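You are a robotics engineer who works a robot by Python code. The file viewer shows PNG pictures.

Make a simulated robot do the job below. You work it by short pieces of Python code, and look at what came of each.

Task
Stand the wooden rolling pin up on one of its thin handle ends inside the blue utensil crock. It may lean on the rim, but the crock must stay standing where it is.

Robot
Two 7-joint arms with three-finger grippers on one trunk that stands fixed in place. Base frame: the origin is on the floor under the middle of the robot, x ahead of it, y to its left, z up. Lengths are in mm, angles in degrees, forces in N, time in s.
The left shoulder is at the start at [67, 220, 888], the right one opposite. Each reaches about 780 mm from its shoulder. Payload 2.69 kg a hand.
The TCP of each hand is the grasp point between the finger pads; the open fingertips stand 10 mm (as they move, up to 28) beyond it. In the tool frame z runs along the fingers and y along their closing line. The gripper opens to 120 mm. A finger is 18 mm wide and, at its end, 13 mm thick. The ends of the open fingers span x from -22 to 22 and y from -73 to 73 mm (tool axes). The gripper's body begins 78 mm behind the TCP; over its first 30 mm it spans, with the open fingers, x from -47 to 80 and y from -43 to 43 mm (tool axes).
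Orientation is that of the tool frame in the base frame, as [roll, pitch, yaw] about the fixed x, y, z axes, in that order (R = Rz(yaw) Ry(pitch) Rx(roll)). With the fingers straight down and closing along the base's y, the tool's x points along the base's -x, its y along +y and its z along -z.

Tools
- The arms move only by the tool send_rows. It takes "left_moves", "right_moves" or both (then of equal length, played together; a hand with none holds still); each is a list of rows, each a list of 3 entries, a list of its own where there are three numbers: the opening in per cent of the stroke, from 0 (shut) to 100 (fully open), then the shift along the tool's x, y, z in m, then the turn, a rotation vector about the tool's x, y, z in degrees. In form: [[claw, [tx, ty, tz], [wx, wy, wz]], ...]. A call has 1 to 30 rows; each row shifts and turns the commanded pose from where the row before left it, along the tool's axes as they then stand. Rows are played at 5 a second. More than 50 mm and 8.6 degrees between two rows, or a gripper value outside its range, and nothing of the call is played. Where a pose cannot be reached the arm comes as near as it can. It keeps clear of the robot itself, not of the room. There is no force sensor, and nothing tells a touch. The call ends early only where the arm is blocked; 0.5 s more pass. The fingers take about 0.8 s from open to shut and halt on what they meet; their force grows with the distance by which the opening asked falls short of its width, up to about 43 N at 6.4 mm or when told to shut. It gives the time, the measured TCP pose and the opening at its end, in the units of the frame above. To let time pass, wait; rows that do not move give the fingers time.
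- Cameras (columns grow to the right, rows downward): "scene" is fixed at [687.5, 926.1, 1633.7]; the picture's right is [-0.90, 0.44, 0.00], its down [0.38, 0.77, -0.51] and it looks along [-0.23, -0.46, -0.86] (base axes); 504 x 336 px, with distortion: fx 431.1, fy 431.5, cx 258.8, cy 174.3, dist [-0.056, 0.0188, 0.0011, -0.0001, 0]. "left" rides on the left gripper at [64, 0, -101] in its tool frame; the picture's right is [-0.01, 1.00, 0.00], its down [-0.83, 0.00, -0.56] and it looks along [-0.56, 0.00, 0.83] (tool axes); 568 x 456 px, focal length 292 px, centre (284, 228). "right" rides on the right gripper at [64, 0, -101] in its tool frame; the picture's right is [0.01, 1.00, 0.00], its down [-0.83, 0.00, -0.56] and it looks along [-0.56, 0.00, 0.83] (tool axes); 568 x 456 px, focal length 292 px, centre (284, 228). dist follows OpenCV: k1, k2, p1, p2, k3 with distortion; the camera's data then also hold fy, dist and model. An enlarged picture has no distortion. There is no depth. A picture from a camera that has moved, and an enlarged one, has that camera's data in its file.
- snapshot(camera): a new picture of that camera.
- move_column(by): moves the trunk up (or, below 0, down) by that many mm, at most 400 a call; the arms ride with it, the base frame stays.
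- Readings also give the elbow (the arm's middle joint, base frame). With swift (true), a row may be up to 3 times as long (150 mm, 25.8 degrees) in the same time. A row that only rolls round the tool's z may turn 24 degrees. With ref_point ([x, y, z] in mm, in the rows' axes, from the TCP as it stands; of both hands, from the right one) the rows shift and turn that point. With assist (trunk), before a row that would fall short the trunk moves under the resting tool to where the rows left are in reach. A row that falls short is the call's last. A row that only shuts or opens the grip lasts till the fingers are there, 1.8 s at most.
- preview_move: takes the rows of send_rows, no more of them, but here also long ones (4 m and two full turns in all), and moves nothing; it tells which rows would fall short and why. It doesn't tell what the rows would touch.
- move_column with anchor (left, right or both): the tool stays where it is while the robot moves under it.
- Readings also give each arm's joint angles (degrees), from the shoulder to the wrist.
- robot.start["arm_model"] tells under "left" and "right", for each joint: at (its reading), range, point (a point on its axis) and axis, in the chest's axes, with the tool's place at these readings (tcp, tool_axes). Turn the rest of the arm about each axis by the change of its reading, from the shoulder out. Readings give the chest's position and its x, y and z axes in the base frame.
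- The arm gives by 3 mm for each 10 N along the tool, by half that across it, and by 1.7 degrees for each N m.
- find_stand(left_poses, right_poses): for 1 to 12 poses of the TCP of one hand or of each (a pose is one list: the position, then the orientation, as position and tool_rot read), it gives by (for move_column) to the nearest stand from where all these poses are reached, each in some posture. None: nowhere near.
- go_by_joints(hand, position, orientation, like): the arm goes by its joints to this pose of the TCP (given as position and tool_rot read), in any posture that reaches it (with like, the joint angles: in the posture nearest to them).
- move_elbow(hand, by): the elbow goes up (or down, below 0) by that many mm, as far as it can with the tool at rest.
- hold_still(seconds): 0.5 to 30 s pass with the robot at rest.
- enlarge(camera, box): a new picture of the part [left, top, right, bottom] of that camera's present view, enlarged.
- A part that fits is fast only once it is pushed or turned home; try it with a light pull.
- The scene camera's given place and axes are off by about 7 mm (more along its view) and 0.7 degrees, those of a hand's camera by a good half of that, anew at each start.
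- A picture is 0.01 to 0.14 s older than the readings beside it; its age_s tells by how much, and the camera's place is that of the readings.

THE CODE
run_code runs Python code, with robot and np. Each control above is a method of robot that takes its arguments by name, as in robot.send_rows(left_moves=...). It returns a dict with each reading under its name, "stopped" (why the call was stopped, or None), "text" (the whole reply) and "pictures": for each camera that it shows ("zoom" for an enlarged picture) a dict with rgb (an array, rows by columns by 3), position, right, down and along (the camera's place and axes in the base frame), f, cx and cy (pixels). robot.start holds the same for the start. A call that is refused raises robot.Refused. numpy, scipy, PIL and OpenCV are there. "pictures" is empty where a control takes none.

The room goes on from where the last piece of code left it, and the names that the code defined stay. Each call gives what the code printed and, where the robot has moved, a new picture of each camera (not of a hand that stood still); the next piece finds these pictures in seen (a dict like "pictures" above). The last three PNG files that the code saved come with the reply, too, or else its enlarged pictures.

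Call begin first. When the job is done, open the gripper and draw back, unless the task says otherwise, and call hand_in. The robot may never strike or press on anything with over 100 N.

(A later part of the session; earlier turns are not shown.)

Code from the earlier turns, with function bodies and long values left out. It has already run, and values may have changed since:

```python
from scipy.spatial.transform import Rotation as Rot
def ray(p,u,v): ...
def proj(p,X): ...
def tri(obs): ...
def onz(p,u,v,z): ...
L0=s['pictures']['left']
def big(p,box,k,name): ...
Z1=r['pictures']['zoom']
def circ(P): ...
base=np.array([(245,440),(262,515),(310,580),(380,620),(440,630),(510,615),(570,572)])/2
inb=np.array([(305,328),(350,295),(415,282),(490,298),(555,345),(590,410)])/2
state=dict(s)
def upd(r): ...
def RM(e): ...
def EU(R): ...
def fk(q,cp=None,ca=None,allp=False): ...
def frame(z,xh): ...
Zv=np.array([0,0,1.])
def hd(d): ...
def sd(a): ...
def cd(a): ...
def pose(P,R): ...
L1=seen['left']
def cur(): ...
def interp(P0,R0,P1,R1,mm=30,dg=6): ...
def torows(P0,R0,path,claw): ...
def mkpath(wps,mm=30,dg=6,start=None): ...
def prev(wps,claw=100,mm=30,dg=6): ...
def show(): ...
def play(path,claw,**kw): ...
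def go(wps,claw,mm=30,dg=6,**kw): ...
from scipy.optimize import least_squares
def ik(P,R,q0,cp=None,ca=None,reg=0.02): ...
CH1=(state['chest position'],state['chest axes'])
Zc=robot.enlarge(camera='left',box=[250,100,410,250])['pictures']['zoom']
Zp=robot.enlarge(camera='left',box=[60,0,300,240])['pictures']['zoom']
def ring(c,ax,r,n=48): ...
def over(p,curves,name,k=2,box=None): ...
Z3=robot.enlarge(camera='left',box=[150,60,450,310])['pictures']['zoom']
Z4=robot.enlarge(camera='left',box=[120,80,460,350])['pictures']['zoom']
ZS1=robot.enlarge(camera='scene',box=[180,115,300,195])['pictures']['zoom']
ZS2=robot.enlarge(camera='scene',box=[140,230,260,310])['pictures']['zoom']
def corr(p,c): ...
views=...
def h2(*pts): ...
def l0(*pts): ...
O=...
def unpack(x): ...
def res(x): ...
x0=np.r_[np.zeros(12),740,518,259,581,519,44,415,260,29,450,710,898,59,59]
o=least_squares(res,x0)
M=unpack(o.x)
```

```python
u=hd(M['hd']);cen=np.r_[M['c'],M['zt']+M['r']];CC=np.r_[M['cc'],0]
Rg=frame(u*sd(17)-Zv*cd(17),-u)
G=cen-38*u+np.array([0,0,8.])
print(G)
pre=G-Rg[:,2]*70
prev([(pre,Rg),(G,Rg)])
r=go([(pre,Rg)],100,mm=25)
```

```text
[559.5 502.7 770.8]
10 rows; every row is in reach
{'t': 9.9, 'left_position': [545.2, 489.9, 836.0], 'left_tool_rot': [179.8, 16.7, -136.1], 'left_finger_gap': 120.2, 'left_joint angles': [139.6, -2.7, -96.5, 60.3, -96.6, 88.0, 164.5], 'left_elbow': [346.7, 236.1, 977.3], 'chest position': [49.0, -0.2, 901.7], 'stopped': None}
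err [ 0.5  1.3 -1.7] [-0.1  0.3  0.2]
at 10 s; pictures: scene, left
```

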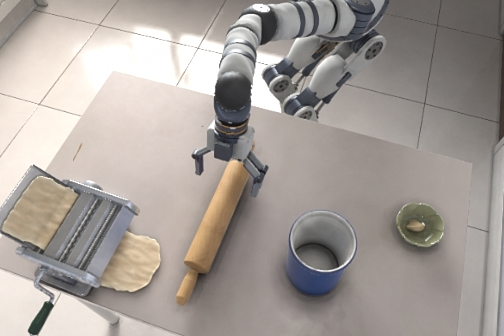

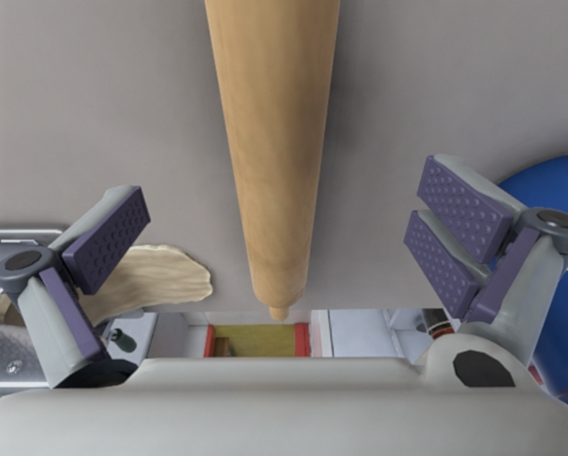

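```python
L5=seen['left']
def edges(p,rows_):
    im=p['rgb'].astype(float);sc=im[...,0]-im[...,2];out=[]
    for v in rows_:
        l=sc[v-1:v+2].mean(0);c=280;th=(l[c-10:c+10].mean()+5)/2*0.7
        a=c
        while l[a]>th:a-=1
        b=c
        while l[b]>th:b+=1
        out+=[(a+(th-l[a])/(l[a+1]-l[a])+.5,v+.5),(b-(th-l[b])/(l[b-1]-l[b])+.5,v+.5)]
    return out
E=edges(L5,[5,60,120,180,240,275]);print(np.array(E))
views['L5']=(L5,'h');O['sil']['L5']=E
o=least_squares(res,o.x);M=unpack(o.x);print({k:np.round(v,2) for k,v in M.items()},np.std(o.fun),abs(o.fun).max())
V=corr(L5,M['ch']);c=np.r_[M['c'],M['zt']+M['r']];uu=hd(M['hd'])
over(V,[ring(c+uu*t,uu,M['r']) for t in(-80,-38,0,60,127)],'a.png')
```

```text
[[204.5   5.5]
 [339.7   5.5]
 [213.7  60.5]
 [333.1  60.5]
 [223.7 120.5]
 [325.5 120.5]
 [233.9 180.5]
 [318.3 180.5]
 [244.1 240.5]
 [310.8 240.5]
 [250.4 275.5]
 [306.5 275.5]]
{'ch': array([ 4. ,  0.7, -0.8,  0. ,  0. ,  0.1]), 'cs': array([ 1.4,  4.2, -4.5, -0.5,  0.1,  0.7]), 'zt': np.float64(735.88), 'cr': array([519.4, 267. ]), 'c': array([586.8, 528.2]), 'hd': np.float64(43.53), 'L': np.float64(421.15), 'Lb': np.float64(255.38), 'r': np.float64(27.76), 'cc': array([454.7, 723.1]), 'zr': np.float64(896.14), 'rr': np.float64(59.5), 'rb': np.float64(59.78)} 0.5314170870944016 2.7190209327636516
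at 10 s; pictures: a.png
```

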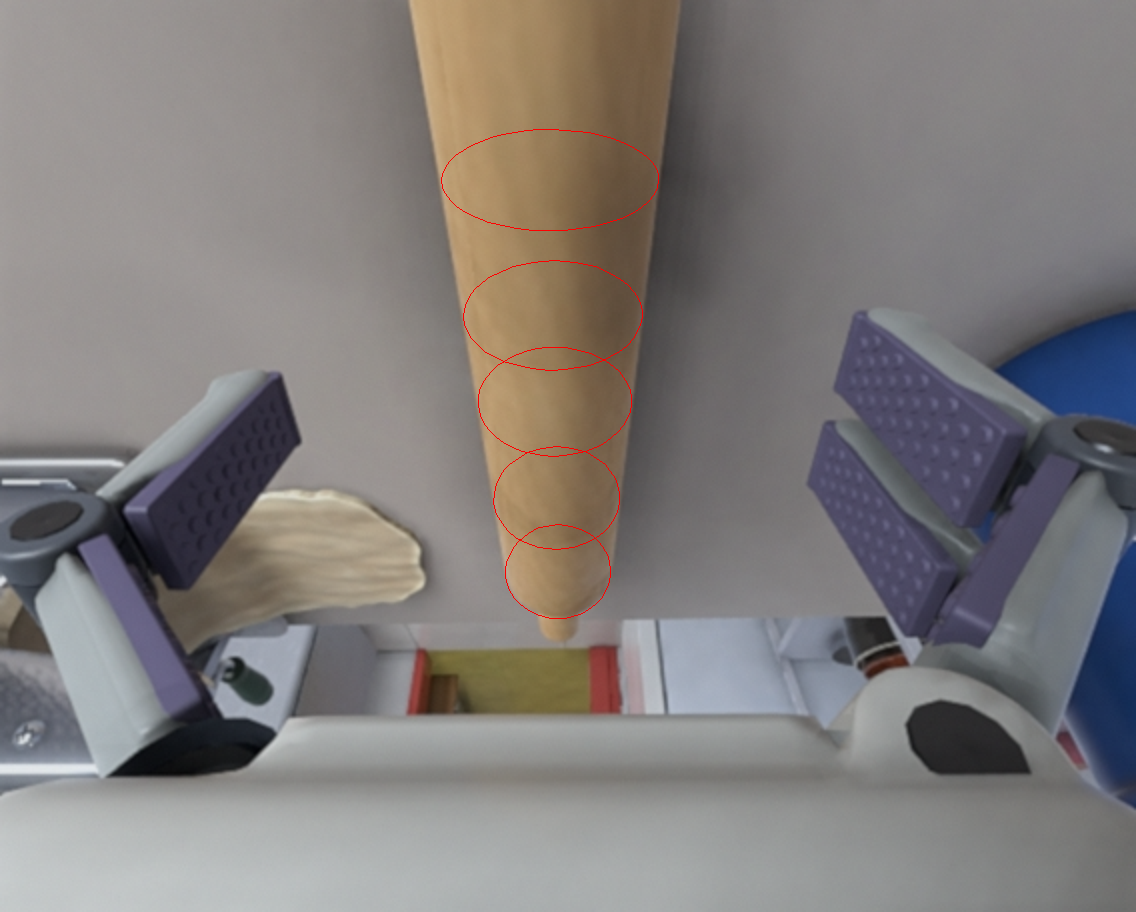

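```python
u=hd(M['hd']);cen=np.r_[M['c'],M['zt']+M['r']];CC=np.r_[M['cc'],0]
Rg=frame(u*sd(17)-Zv*cd(17),-u)
G=cen-38*u+np.array([0,0,7.5]);print(G)
r=go([(G,Rg)],72,mm=10)
z=robot.enlarge(camera='scene',box=[170,150,290,230])
```

```text
[559.2 502.  771.1]
{'t': 11.7, 'left_position': [557.8, 502.0, 772.5], 'left_tool_rot': [-179.9, 17.4, -136.4], 'left_finger_gap': 86.2, 'left_joint angles': [133.4, -1.5, -92.8, 60.7, -92.4, 81.1, 163.5], 'left_elbow': [352.7, 241.1, 944.2], 'chest position': [49.0, -0.2, 901.7], 'stopped': None}
err [-1.4 -0.   1.4] [ 0.2 -0.4  0. ]
at 12 s; pictures: scene, left, 039_zoom.png
```

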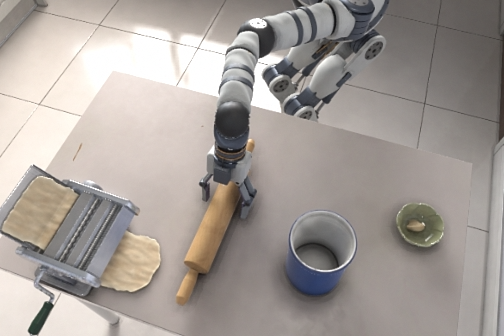

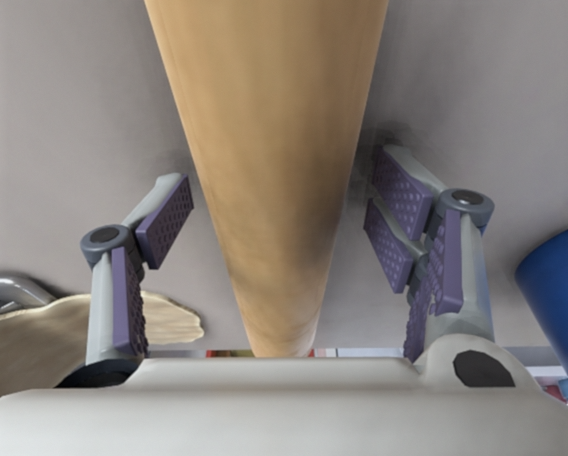

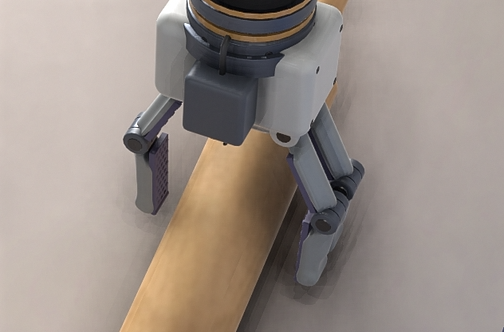

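```python
Z6=[[0,0,0],[0,0,0]]
r=upd(robot.send_rows(left_moves=[[60,[0,-0.001,0],[0,0,0]],[52]+Z6,[46]+Z6,[40]+Z6,[0]+Z6,[0]+Z6]));show()
z=robot.enlarge(camera='scene',box=[170,150,290,230])
```

```text
{'t': 13.9, 'left_position': [558.5, 500.5, 773.0], 'left_tool_rot': [-180.0, 17.2, -136.4], 'left_finger_gap': 54.6, 'left_joint angles': [133.4, -1.4, -92.9, 60.3, -92.5, 81.1, 163.9], 'left_elbow': [352.7, 241.1, 944.2], 'chest position': [49.0, -0.2, 901.7], 'stopped': None}
at 14 s; pictures: scene, left, 042_zoom.png
```

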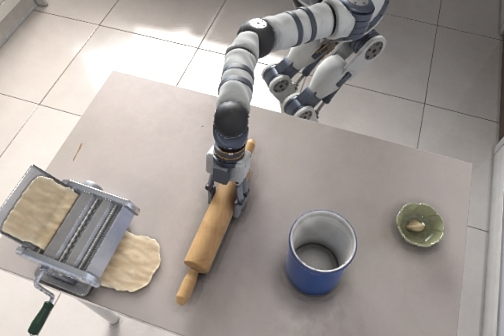

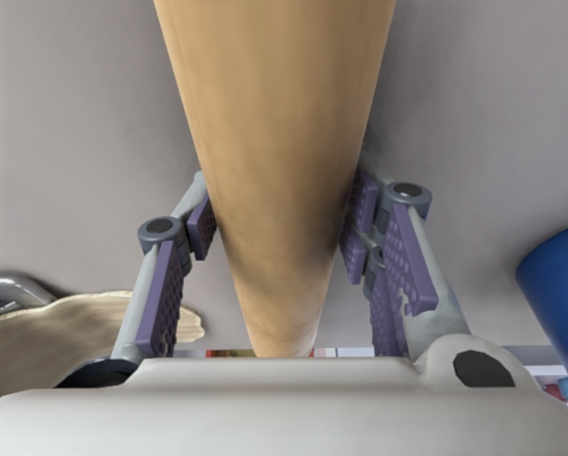

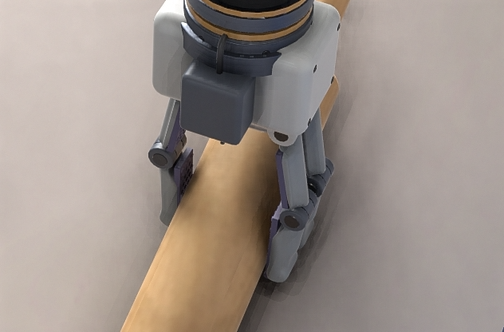

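```python
Lg=seen['left'];Pg,Rg2=cur()
r=go([(Pg+np.array([0,0,40]),Rg2)],0,mm=8)
r=upd(robot.hold_still(seconds=1));show()
```

```text
{'t': 15.2, 'left_position': [559.2, 501.4, 811.2], 'left_tool_rot': [-179.8, 17.6, -136.6], 'left_finger_gap': 54.6, 'left_joint angles': [137.3, -0.2, -94.9, 57.0, -94.7, 84.7, 165.5], 'left_elbow': [349.6, 246.6, 964.1], 'chest position': [49.2, 0.0, 901.7], 'stopped': None}
err [ 0.7  0.9 -1.8] [ 0.1 -0.4 -0.3]
{'t': 16.2, 'left_position': [559.4, 501.8, 811.0], 'left_tool_rot': [-179.9, 17.5, -136.5], 'left_finger_gap': 54.6, 'left_joint angles': [137.3, -0.1, -94.9, 56.9, -94.7, 84.7, 165.5], 'left_elbow': [348.8, 246.9, 964.6], 'chest position': [49.3, 0.1, 901.7], 'stopped': None}
at 16 s; pictures: scene, left
```

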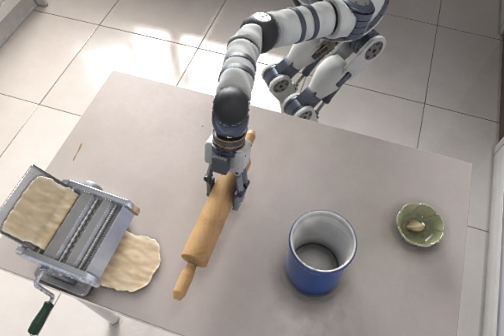

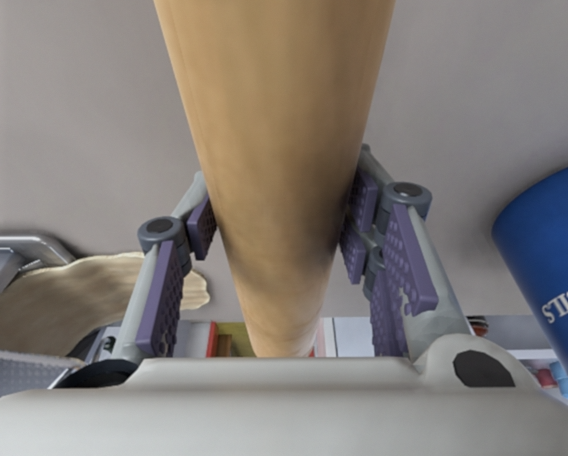

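```python
e_t=Rg2.T@u; tip_t=Rg2.T@(cen+u*M['L']/2-Pg); tip_t[1]=0; print(e_t*100,tip_t)
def pinpose(tip,h,lean):
    a=np.degrees(np.arcsin(e_t[2]))+lean
    R=frame(hd(h)*cd(a)-Zv*sd(a),Zv)
    return np.array(tip)-R@tip_t,R
def Rhr(h,a,roll):
    return frame(hd(h)*cd(a)-Zv*sd(a),Zv)@Rot.from_rotvec([0,0,np.radians(roll)]).as_matrix()
print(np.degrees(Rot.from_matrix(Rhr(43.5,73,180).T@Rg2).as_rotvec()))
Pa=np.array([470,450,1090.]);Pb=np.array([430,600,1190.])
def turnpath(n=36):
    out=[]
    for i in range(n+1):
        t=i/n
        out.append((Pa+(Pb-Pa)*t,Rhr(43.5+(62-43.5)*t,68+(17-68)*t,180+180*t)))
    return out
q=np.array(state['left_joint angles'])
for i,(P,R) in enumerate(turnpath()):
    q,e=ik(P,R,q,*CH1)
    if i%3==0: print(i,q,round(e,1),'tip',P+R@tip_t,'top',P+R@(tip_t-e_t*421))
for tip,l in (([*CC[:2],925],0),([*CC[:2],850],5),(CC-20*hd(62)+747*Zv,18)):
    P,R=pinpose(tip,62,l);q,e=ik(P,R,q,*CH1);print(P,q,round(e,1))
z=robot.enlarge(camera='scene',box=[70,170,190,250])
```

```text
[-95.5  -0.1  29.6] [-236.2    0.    82.9]
[-0.  -0.2 -0.1]
0 [ 147.7   -9.9 -103.3   64.6 -106.5   98.5  161. ] 0.0 tip [ 651.4  622.1 1101.6] top [ 346.7  333.7 1066.4]
3 [ 148.3  -11.1 -103.6   68.  -106.6   94.2  145. ] 0.0 tip [ 680.4  590.  1124.9] top [ 321.4  378.5 1064.8]
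6 [ 148.9  -12.1 -103.8   71.1 -106.5   89.9  129.1] 0.0 tip [ 699.2  552.4 1139. ] top [ 303.2  427.2 1069.7]
9 [ 149.3  -13.1 -103.9   74.1 -106.3   85.4  113.3] 0.0 tip [ 707.5  513.4 1142.1] top [ 292.3  476.9 1082.5]
12 [ 149.7  -14.  -103.9   76.8 -105.8   80.8   97.4] 0.0 tip [ 705.8  477.3 1133.2] top [ 288.4  524.4 1103.7]
15 [ 150.   -14.8 -103.8   79.3 -105.2   76.1   81.6] 0.0 tip [ 694.6  448.6 1113.2] top [ 291.   566.7 1132.9]
18 [ 150.2  -15.4 -103.6   81.7 -104.3   71.3   65.7] 0.0 tip [ 675.   430.7 1084. ] top [ 299.5  601.3 1168.5]
21 [ 150.3  -16.  -103.4   83.8 -103.2   66.3   49.8] 0.0 tip [ 647.8  426.5 1049. ] top [ 313.2  626.3 1208.2]
24 [ 150.3  -16.3 -103.1   85.7 -101.8   61.3   33.7] 0.0 tip [ 614.1  437.4 1012.4] top [ 331.5  640.7 1249.1]
27 [ 150.3  -16.5 -102.7   87.4 -100.    56.3   17.4] 0.0 tip [574.8 463.3 978.9] top [ 353.5  644.4 1287.9]
30 [ 150.1  -16.5 -102.3   88.9  -97.9   51.2    0.9] 0.0 tip [531.  502.7 953. ] top [ 378.6  638.6 1321.2]
33 [ 149.7  -16.3 -101.8   90.1  -95.2   46.1  -16. ] 0.0 tip [483.8 552.7 939. ] top [ 406.   625.3 1346.3]
36 [ 149.1  -15.8 -101.5   91.   -91.7   41.2  -33.3] 0.0 tip [434.8 609.  939.9] top [ 434.6  607.5 1360.9]
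[ 450.3  714.9 1175.1] [148.2   7.1 -99.3  66.1 -90.5  38.2 -29.2] 0.0
[ 460.5  734.2 1100. ] [143.4  10.3 -94.1  66.6 -87.5  36.5 -31.3] 0.0
[477.4 765.9 987.8] [133.7  23.1 -91.9  49.1 -93.3  43.7 -16.7] 0.0
at 16 s; pictures: 047_zoom.png
```

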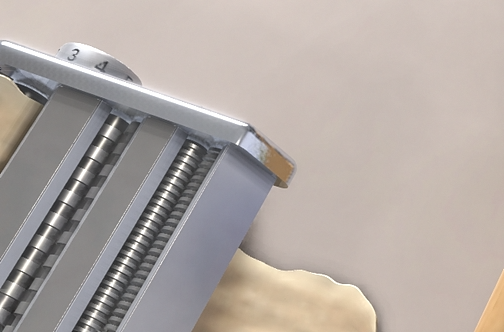

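```python
Ra=turnpath()[0][1]
wp=[([535,482,900],Rg2),(Pa-100*Zv,Ra)]
prev(wp,0,mm=18)
r=go(wp,0,mm=18)
r=upd(robot.move_column(by=100));show()
```

```text
13 rows; every row is in reach
{'t': 19.3, 'left_position': [470.4, 447.9, 989.7], 'left_tool_rot': [-180.0, 21.8, -136.3], 'left_finger_gap': 54.6, 'left_joint angles': [155.3, -12.0, -106.1, 70.6, -105.9, 99.7, 156.8], 'left_elbow': [308.2, 188.1, 1051.8], 'chest position': [49.3, 0.1, 901.7], 'stopped': None}
err [ 0.4 -2.1 -0.3] [-0.1  0.1  0.2]
{'t': 21.1, 'left_position': [471.8, 449.3, 1090.0], 'left_tool_rot': [179.8, 21.7, -136.8], 'left_finger_gap': 54.6, 'left_joint angles': [148.5, -9.5, -102.9, 62.9, -107.1, 98.9, 161.9], 'left_elbow': [283.8, 200.6, 1153.0], 'chest position': [30.8, 0.7, 993.8], 'stopped': None}
at 21 s; pictures: scene, right, left
```

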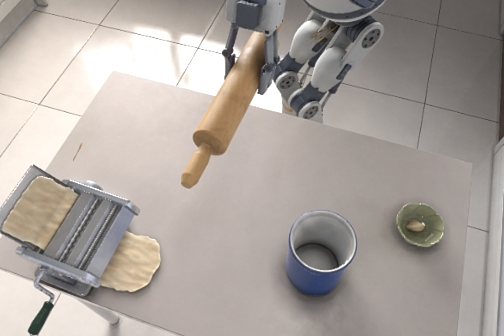

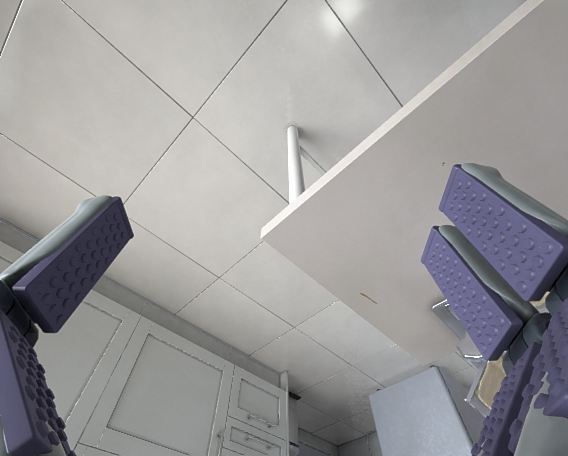

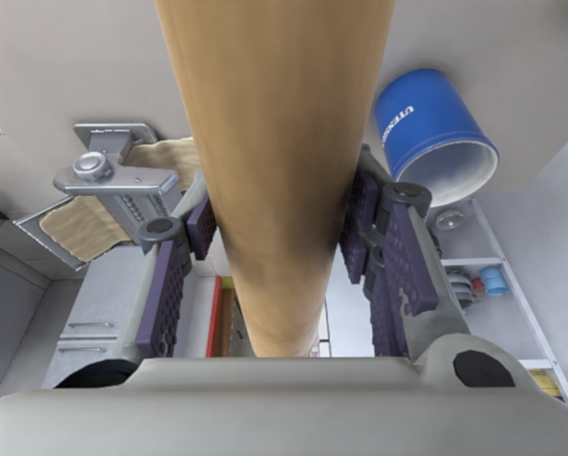

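```python
TP=turnpath(48)
print(robot.preview_move(left_moves=torows(*cur(),TP[2::2],0))['text'])
r=play(TP[1:25],0)
```

```text
every row is in reach
{'t': 26.2, 'left_position': [449.1, 524.4, 1142.1], 'left_tool_rot': [132.2, 0.2, 143.1], 'left_finger_gap': 54.6, 'left_joint angles': [151.2, -15.9, -103.2, 81.7, -105.1, 70.9, 66.2], 'left_elbow': [278.1, 167.7, 1160.8], 'chest position': [30.5, 0.4, 993.8], 'stopped': None}
err [-0.9 -0.6  2.1] [ 0.1 -0.3  0.4]
at 26 s; pictures: scene, left
```

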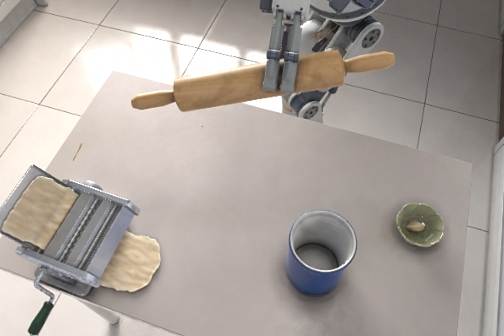

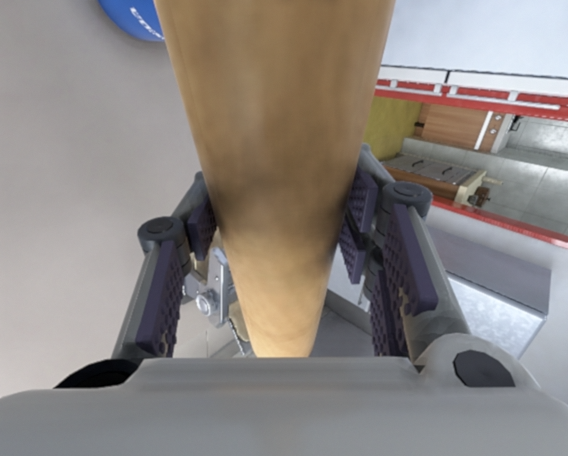

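```python
def pincurves(P=None,R=None):
    if P is None: P,R=cur()
    tip=P+R@tip_t;e=R@e_t;L=M['L'];hl=(L-M['Lb'])/2
    return [ring(tip-e*t,e,r_) for t,r_ in((0,7.5),(12,12.3),(hl,M['r']),(L-hl,M['r']),(L-12,12.3),(L,7.5))]
def crockcurves(): return [ring(CC+Zv*M['zr'],Zv,M['rr']),ring(CC+Zv*744,Zv,54.6),ring(CC+Zv*739,Zv,M['rb'])]
Zh=robot.enlarge(camera='scene',box=[120,0,410,190])['pictures']['zoom'];Ph=cur()
over(corr(Zh,M['cs']),pincurves(),'a.png')
r=play(TP[25:],0)
```

```text
{'t': 31.5, 'left_position': [430.5, 602.3, 1188.4], 'left_tool_rot': [178.9, -72.9, 63.1], 'left_finger_gap': 54.6, 'left_joint angles': [151.0, -15.8, -99.9, 90.5, -93.6, 40.1, -32.6], 'left_elbow': [280.4, 170.8, 1156.8], 'chest position': [30.6, 0.4, 993.8], 'stopped': None}
err [ 0.5  2.3 -1.6] [-0.2 -0.2  0. ]
at 31 s; pictures: scene, left, a.png
```

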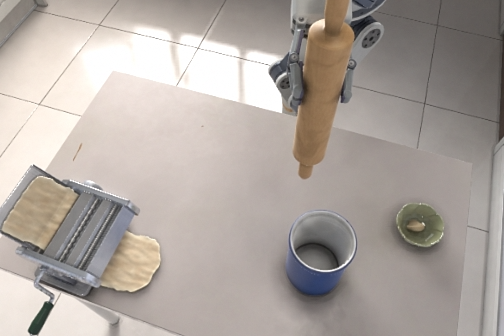

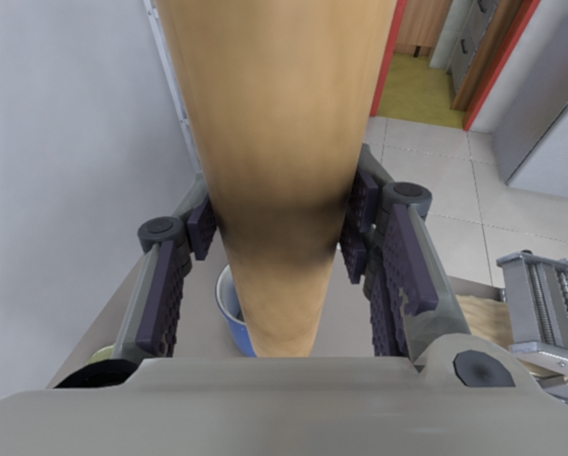

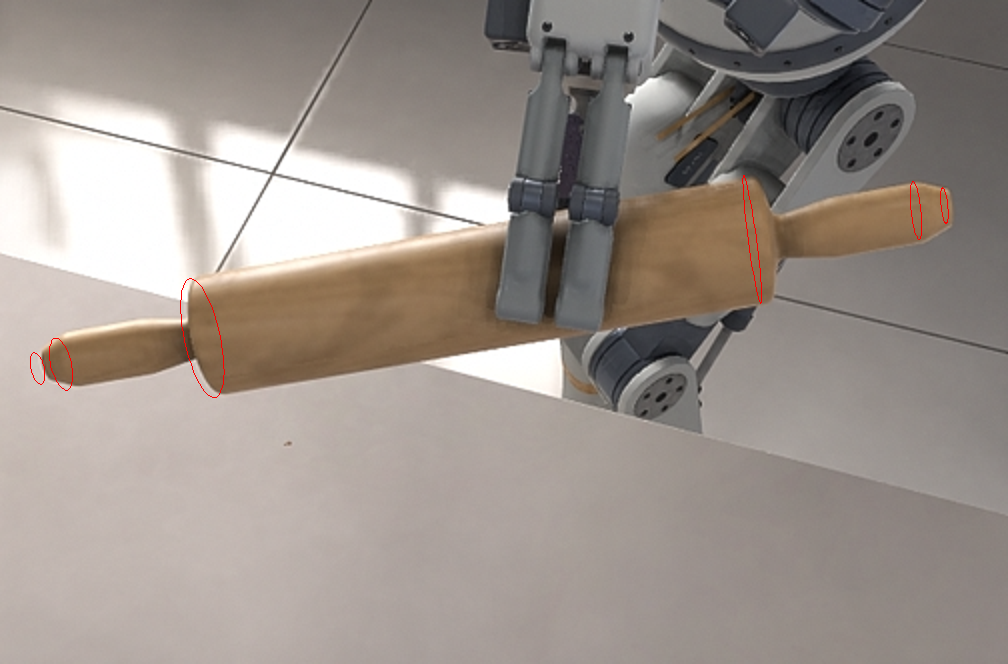

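```python
H=62
wp=[pinpose(CC+Zv*930,H,0)]
prev(wp,0,mm=15)
r=go(wp,0,mm=15)
Zs=robot.enlarge(camera='scene',box=[230,150,430,310])['pictures']['zoom']
over(corr(Zs,M['cs']),pincurves()+crockcurves(),'a.png')
```

```text
8 rows; every row is in reach
{'t': 33.6, 'left_position': [449.2, 713.3, 1180.0], 'left_tool_rot': [-179.6, -72.7, 61.5], 'left_finger_gap': 54.6, 'left_joint angles': [150.1, 7.0, -98.7, 65.0, -93.3, 38.3, -28.0], 'left_elbow': [280.6, 278.7, 1154.2], 'chest position': [30.5, 0.4, 993.8], 'stopped': None}
err [-1.1 -1.6 -0.1] [-0.   0.2 -0.1]
at 34 s; pictures: scene, left, a.png
```

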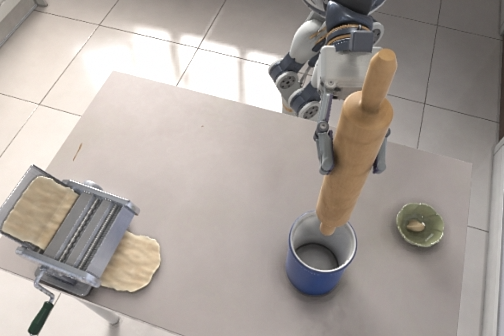

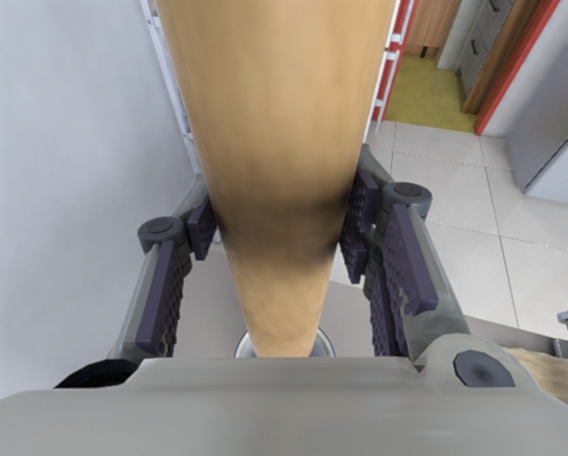

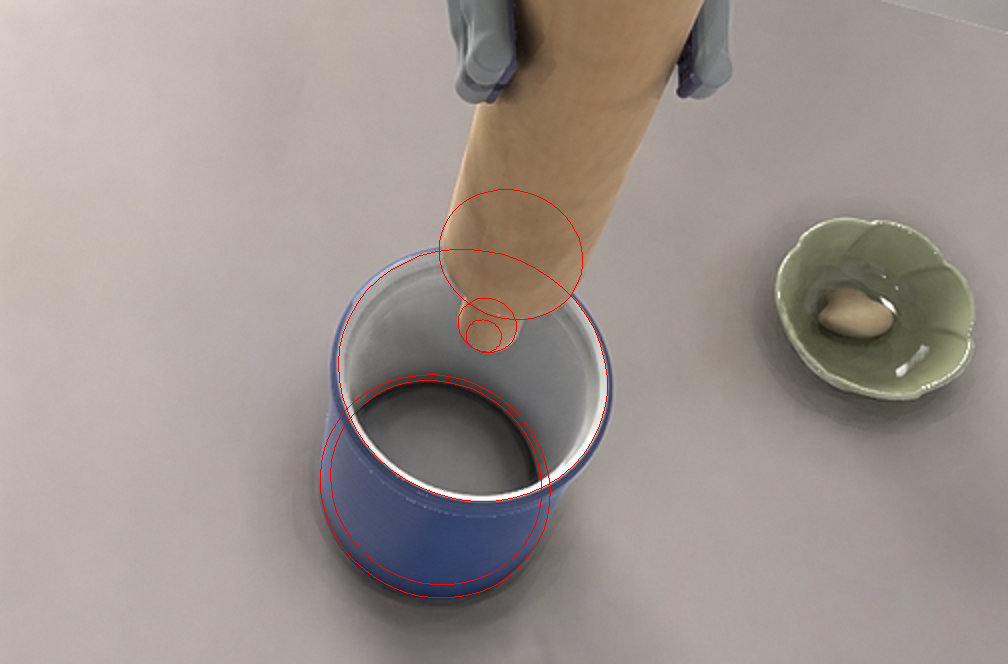

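```python
for z_ in (738,742,746,750): print(z_,circ([onz(corr(Z1,M['cs']),a,b,z_) for a,b in inb]))
print(CC)
hv=hd(H)
wp=[pinpose(CC+Zv*850,H,2),pinpose(CC-12*hv+Zv*775,H,9)]
prev(wp,0,mm=12)
r=go(wp,0,mm=12)
P,R=cur();print('tip',P+R@tip_t)
Zs=robot.enlarge(camera='scene',box=[230,130,470,310])['pictures']['zoom']
over(corr(Zs,M['cs']),pincurves()+crockcurves(),'a.png')
```

```text
738 (array([453.8, 722.1]), np.float64(54.5), np.float64(0.23))
742 (array([454.9, 723. ]), np.float64(54.3), np.float64(0.23))
746 (array([455.9, 723.9]), np.float64(54.0), np.float64(0.2))
750 (array([456.9, 724.8]), np.float64(53.7), np.float64(0.21))
[454.7 723.1   0. ]
14 rows; every row is in reach
{'t': 36.9, 'left_position': [461.7, 740.9, 1025.4], 'left_tool_rot': [-179.4, -63.9, 61.3], 'left_finger_gap': 54.6, 'left_joint angles': [140.6, 11.1, -86.7, 70.3, -83.7, 32.5, -37.3], 'left_elbow': [298.6, 303.6, 1106.0], 'chest position': [30.6, 0.4, 993.8], 'stopped': None}
err [-1.4  2.   1.9] [ 0.2  0.2 -0.2]
tip [446.8 715.5 776.8]
at 37 s; pictures: scene, left, a.png
```

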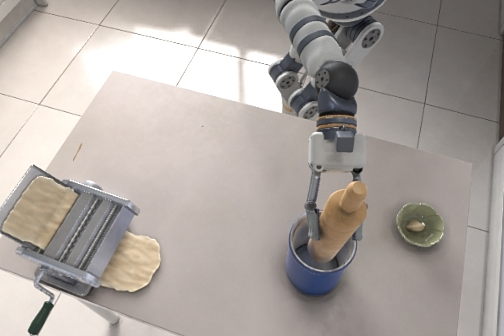

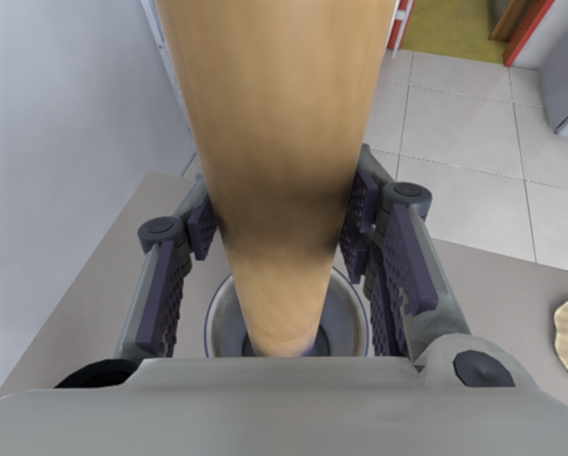

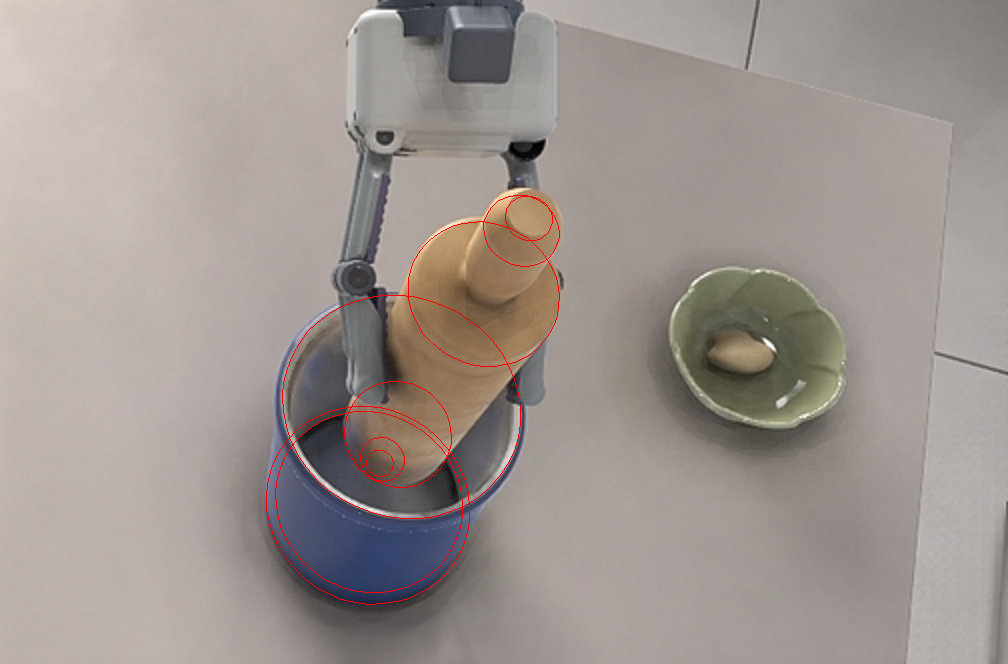

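```python
wp=[pinpose(CC-26*hv+Zv*752,H,17)]
prev(wp,0,mm=6,dg=1.2)
r=go(wp,0,mm=6,dg=1.2)
def pinstate():
    P,R=cur();tip=P+R@tip_t;e=-R@e_t;side=np.cross(Zv,hv)
    c=np.array([[np.cos(t),np.sin(t),0] for t in np.linspace(0,2*np.pi,360)])*56.5+CC+Zv*895
    d=np.linalg.norm(np.cross(c-tip,e),axis=1).min()-M['r']
    print('tip along/side/z',round((tip-CC)@hv,1),round((tip-CC)@side,1),round(tip[2],1),'lean',round(np.degrees(np.arccos(e[2])),1),'head',round(np.degrees(np.arctan2(e[1],e[0])),1),'rim gap',round(d,1))
pinstate()
Zs=robot.enlarge(camera='scene',box=[260,190,410,300])['pictures']['zoom']
over(corr(Zs,M['cs']),pincurves()+crockcurves(),'a.png')
Zl=robot.enlarge(camera='left',box=[160,220,410,400])['pictures']['zoom']
over(corr(Zl,M['ch']),pincurves()[:3]+crockcurves(),'b.png')
```

```text
7 rows; every row is in reach
{'t': 38.7, 'left_position': [473.4, 755.0, 992.7], 'left_tool_rot': [-179.9, -55.9, 61.9], 'left_finger_gap': 54.6, 'left_joint angles': [136.7, 18.8, -89.2, 56.1, -94.2, 41.0, -21.0], 'left_elbow': [294.8, 338.4, 1085.4], 'chest position': [30.6, 0.4, 993.8], 'stopped': None}
err [ 0.8 -1.9 -1.2] [ 0.1  0.  -0. ]
tip along/side/z -26.8 -1.3 750.6 lean 16.9 head 61.6 rim gap 9.9
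at 39 s; pictures: scene, left, a.png, b.png
```

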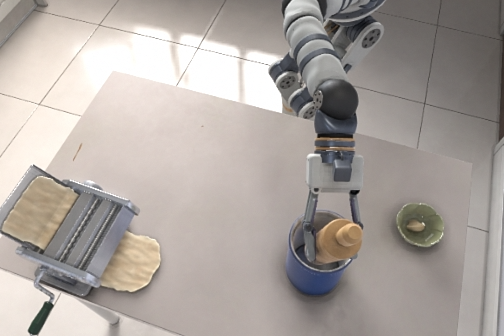

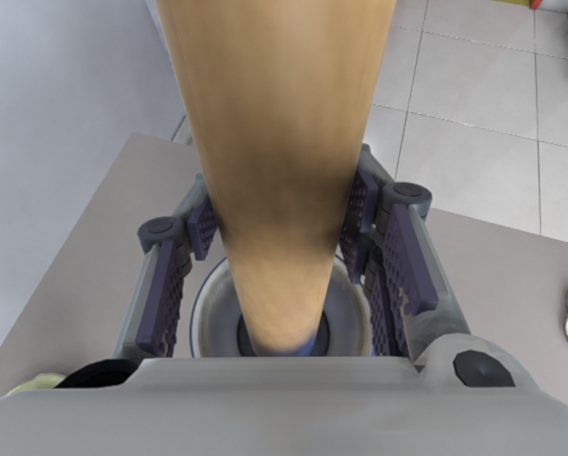

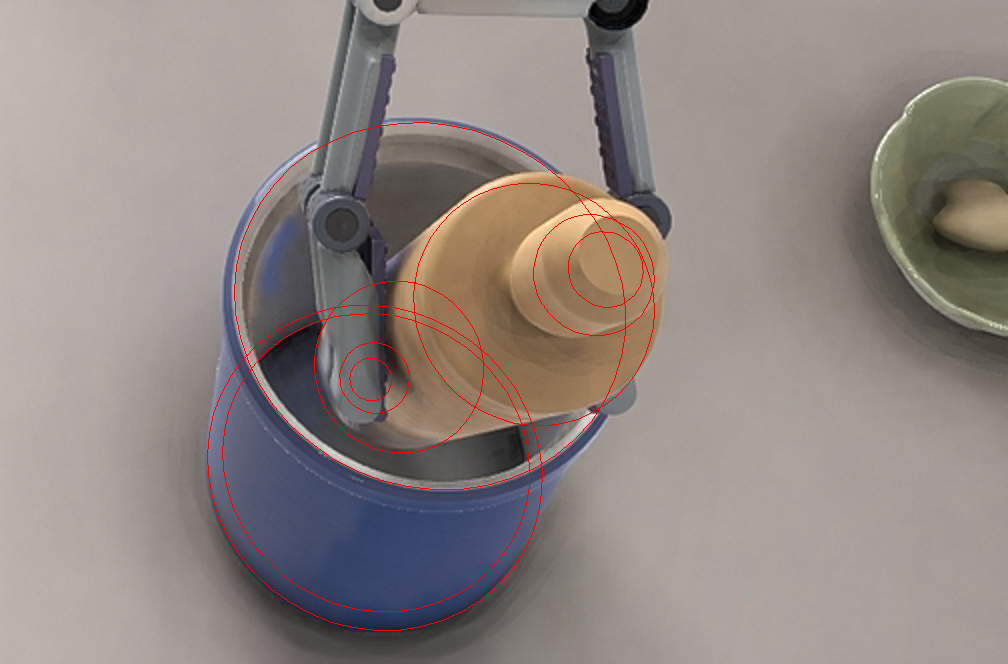

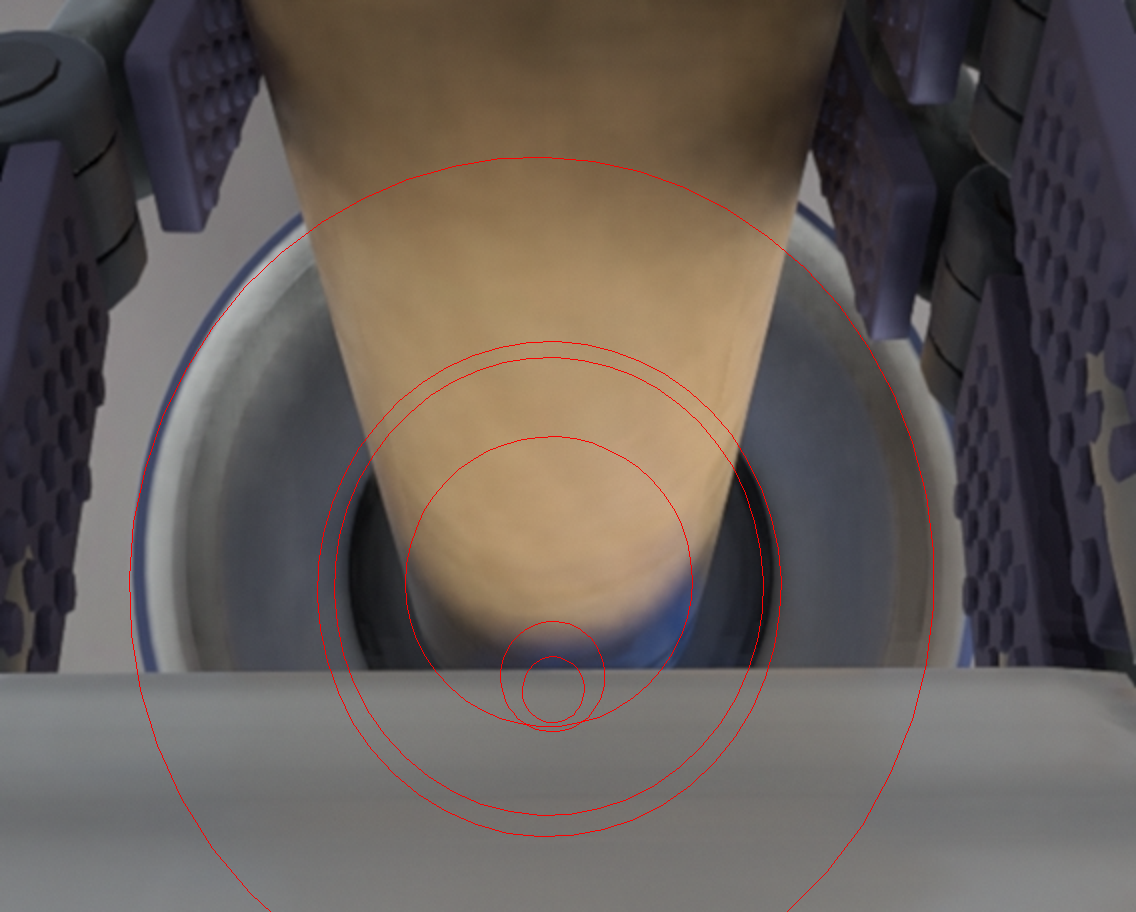

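```python
Vl=corr(Zl,M['ch'])
rp=h2((303,222),(232,303),(170,425),(145,570),(157,665),(797,212),(940,402),(964,660))
for z_ in (892,896,900):
    c,r_,sdv=circ([onz(Vl,a,b,z_) for a,b in rp]);print(z_,c,r_,sdv,(c-CC[:2])@hv[:2],(c-CC[:2])@np.cross(Zv,hv)[:2])
fp=h2((376,478),(349,570),(368,665),(742,458),(775,560),(752,660))
for z_ in (738,742,746): print(z_,circ([onz(Vl,a,b,z_) for a,b in fp]))
print(proj(corr(Zs,M['cs']),cur()[0]+cur()[1]@(tip_t-e_t*M['L']))*2)
```

```text
892 [459.6 723.8] 62.5 0.23 2.8976457744298045 -4.042003928863913
896 [459.5 723.5] 61.3 0.23 2.5858143402935667 -4.094550638413746
900 [459.4 723.2] 60.2 0.24 2.273982906157329 -4.147097347963579
738 (array([459. , 723.8]), np.float64(54.5), np.float64(0.72))
742 (array([459. , 723.7]), np.float64(54.0), np.float64(0.73))
746 (array([458.9, 723.5]), np.float64(53.4), np.float64(0.7))
[[604.6 268.5]]
at 39 s; pictures: none, as the robot has not moved
```

```python
CC0=CC.copy();CC=np.array([458,724.,0])
wp=[pinpose(CC-25*hv+Zv*742,H,18.2)]
r=go(wp,0,mm=2.5,dg=0.5)
pinstate()
Zs=robot.enlarge(camera='scene',box=[260,190,410,300])['pictures']['zoom']
CC,CC1=CC0,CC;cv=crockcurves();CC=CC1
over(corr(Zs,M['cs']),pincurves()+cv,'a.png')
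```

```text
{'t': 40.2, 'left_position': [478.8, 762.9, 990.8], 'left_tool_rot': [-179.6, -54.9, 61.7], 'left_finger_gap': 54.6, 'left_joint angles': [135.3, 22.5, -90.4, 49.1, -96.4, 42.9, -15.8], 'left_elbow': [289.0, 359.9, 1074.8], 'chest position': [30.0, 0.0, 994.2], 'stopped': None}
err [ 0.  -0.2  8.3] [0.4 0.1 0. ]
tip along/side/z -23.9 0.8 749.9 lean 17.9 head 61.1 rim gap 4.1
at 40 s; pictures: scene, left, a.png
```

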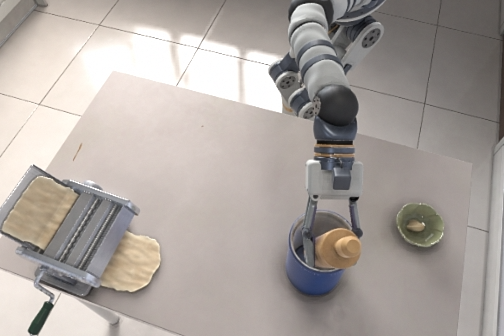

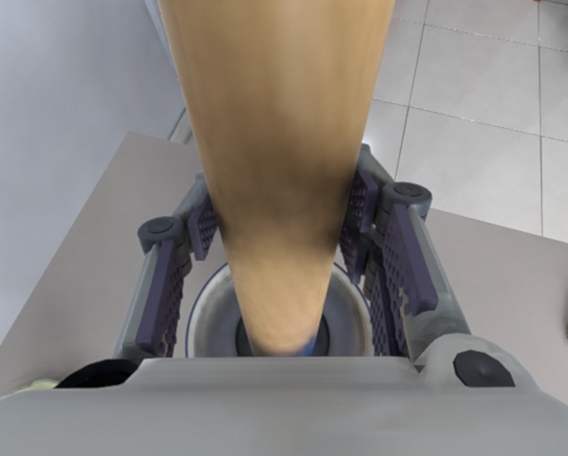

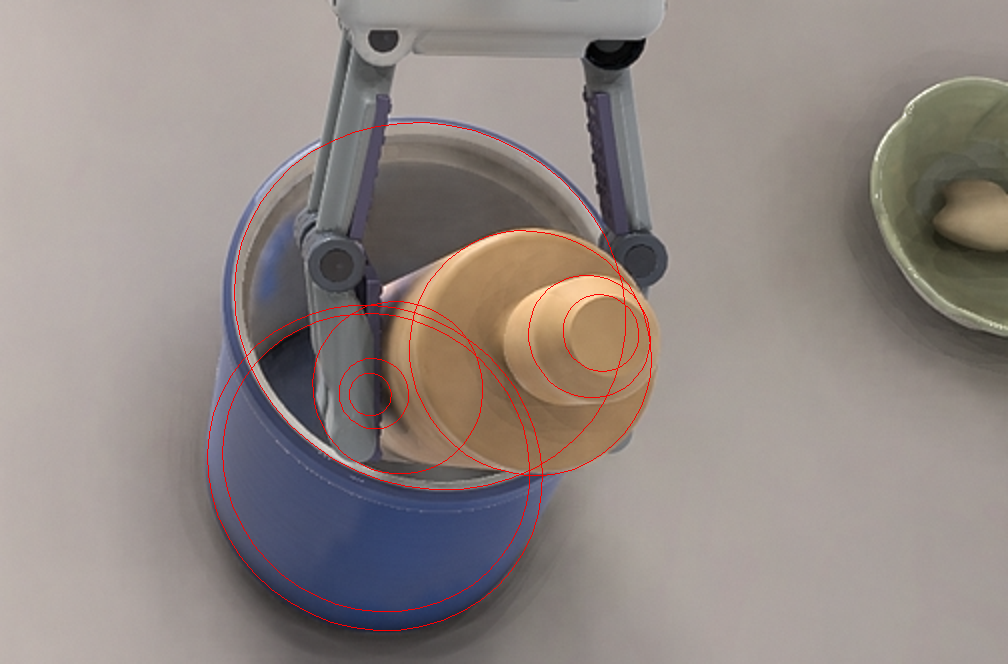

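```python
def nudge(d,claw,n=2,w=(0,0,0),**kw):
    P,R=cur();t=R.T@np.array(d,float)/1000/n
    r=upd(robot.send_rows(left_moves=[[claw,[float(x) for x in t],[float(x)/n for x in w]]]*n,**kw));show();return r
r=nudge([0,0,6],0,3);pinstate()
Zs=robot.enlarge(camera='scene',box=[260,190,410,300])['pictures']['zoom']
over(corr(Zs,M['cs']),pincurves()+cv,'a.png')
```

```text
{'t': 41.0, 'left_position': [479.1, 763.2, 990.7], 'left_tool_rot': [-179.7, -54.9, 61.6], 'left_finger_gap': 54.6, 'left_joint angles': [135.4, 22.5, -90.5, 49.1, -96.5, 43.1, -15.8], 'left_elbow': [289.0, 359.9, 1074.8], 'chest position': [30.9, 0.3, 993.9], 'stopped': None}
tip along/side/z -23.5 0.7 749.8 lean 17.9 head 61.1 rim gap 3.7
at 41 s; pictures: scene, a.png
```

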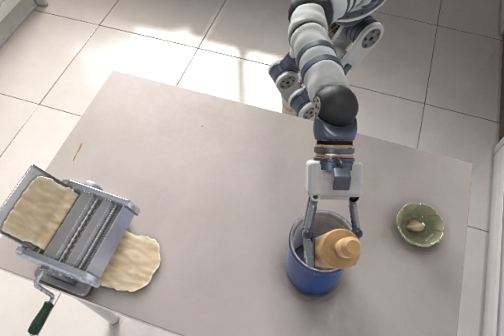

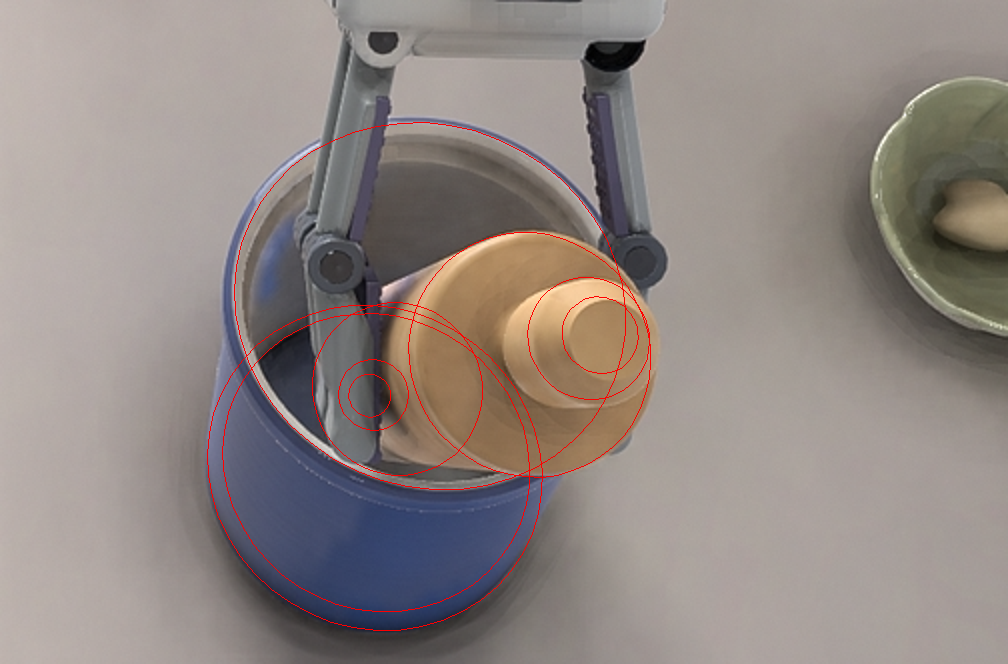

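```python
P,R=cur();side=np.cross(Zv,hv)
r=nudge([0,0,1],0,3,w=R.T@side*1.1,ref_point=[float(x) for x in tip_t]);pinstate()
r=upd(robot.send_rows(left_moves=[[44]+Z6,[44]+Z6,[47.5]+Z6,[47.5]+Z6,[47.5]+Z6,[47.5]+Z6]));show()
r=upd(robot.hold_still(seconds=1));show()
Zs=robot.enlarge(camera='scene',box=[260,190,410,300])['pictures']['zoom']
over(corr(Zs,M['cs']),pincurves()+cv,'a.png')
```

```text
{'t': 42.1, 'left_position': [482.2, 767.5, 988.7], 'left_tool_rot': [-179.8, -53.5, 61.8], 'left_finger_gap': 54.6, 'left_joint angles': [135.0, 25.5, -91.8, 43.2, -98.4, 45.5, -11.4], 'left_elbow': [282.0, 371.3, 1073.7], 'chest position': [31.0, 0.3, 994.0], 'stopped': None}
tip along/side/z -24.1 -0.4 749.5 lean 19.3 head 61.4 rim gap 0.2
{'t': 44.0, 'left_position': [482.1, 767.9, 988.8], 'left_tool_rot': [-179.8, -53.3, 61.8], 'left_finger_gap': 56.9, 'left_joint angles': [134.9, 25.8, -92.0, 42.5, -98.6, 45.8, -10.9], 'left_elbow': [281.8, 375.4, 1072.1], 'chest position': [30.8, 0.1, 994.1], 'stopped': None}
{'t': 45.0, 'left_position': [482.1, 767.8, 988.8], 'left_tool_rot': [-179.8, -53.3, 61.8], 'left_finger_gap': 56.9, 'left_joint angles': [134.9, 25.8, -92.0, 42.5, -98.6, 45.8, -10.9], 'left_elbow': [281.8, 375.4, 1072.1], 'chest position': [30.8, 0.1, 994.1], 'stopped': None}
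at 45 s; pictures: scene, left, a.png
```

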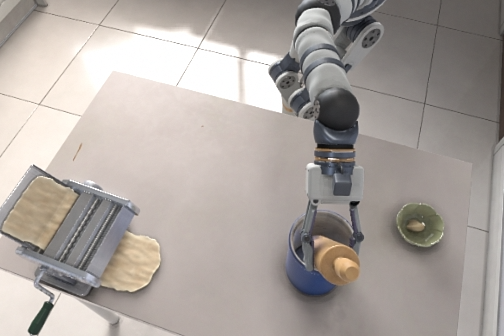

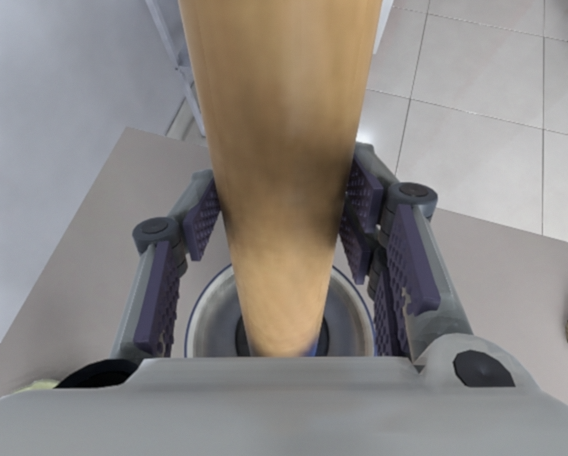

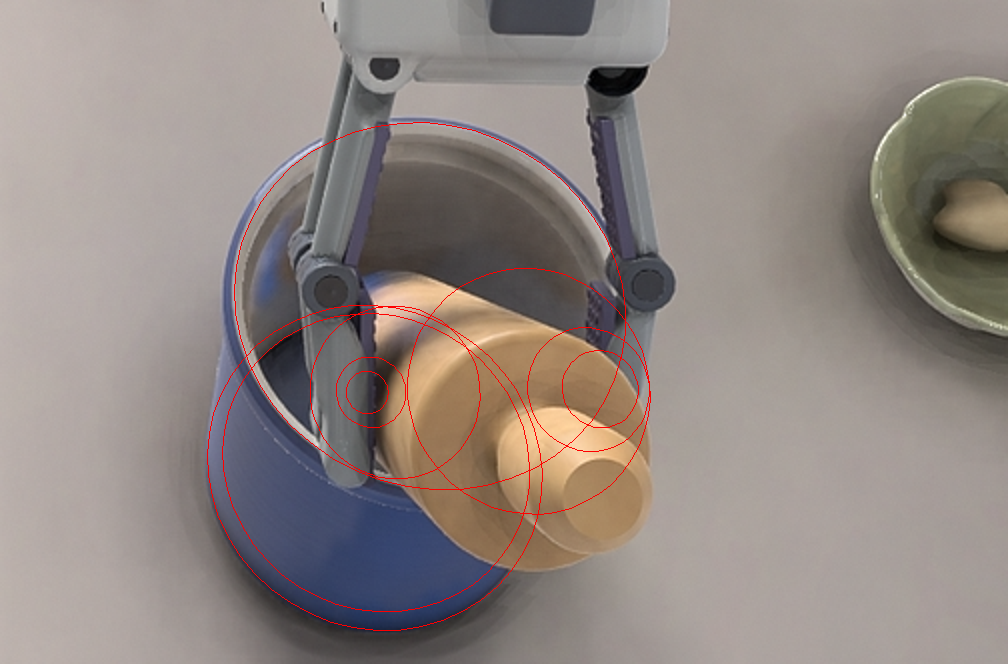

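```python
r=upd(robot.send_rows(left_moves=[[c]+Z6 for c in (51,51,55,55,60,60,68,76,85)]));show()
r=upd(robot.hold_still(seconds=1.5))
Zs=robot.enlarge(camera='scene',box=[260,190,410,300])['pictures']['zoom']
over(corr(Zs,M['cs']),cv,'a.png')
```

```text
{'t': 48.4, 'left_position': [482.1, 767.9, 988.8], 'left_tool_rot': [-179.8, -53.3, 61.8], 'left_finger_gap': 101.6, 'left_joint angles': [134.9, 25.8, -92.0, 42.5, -98.6, 45.8, -10.9], 'left_elbow': [281.8, 375.4, 1072.1], 'chest position': [30.8, 0.1, 994.1], 'stopped': None}
at 50 s; pictures: scene, left, a.png
```

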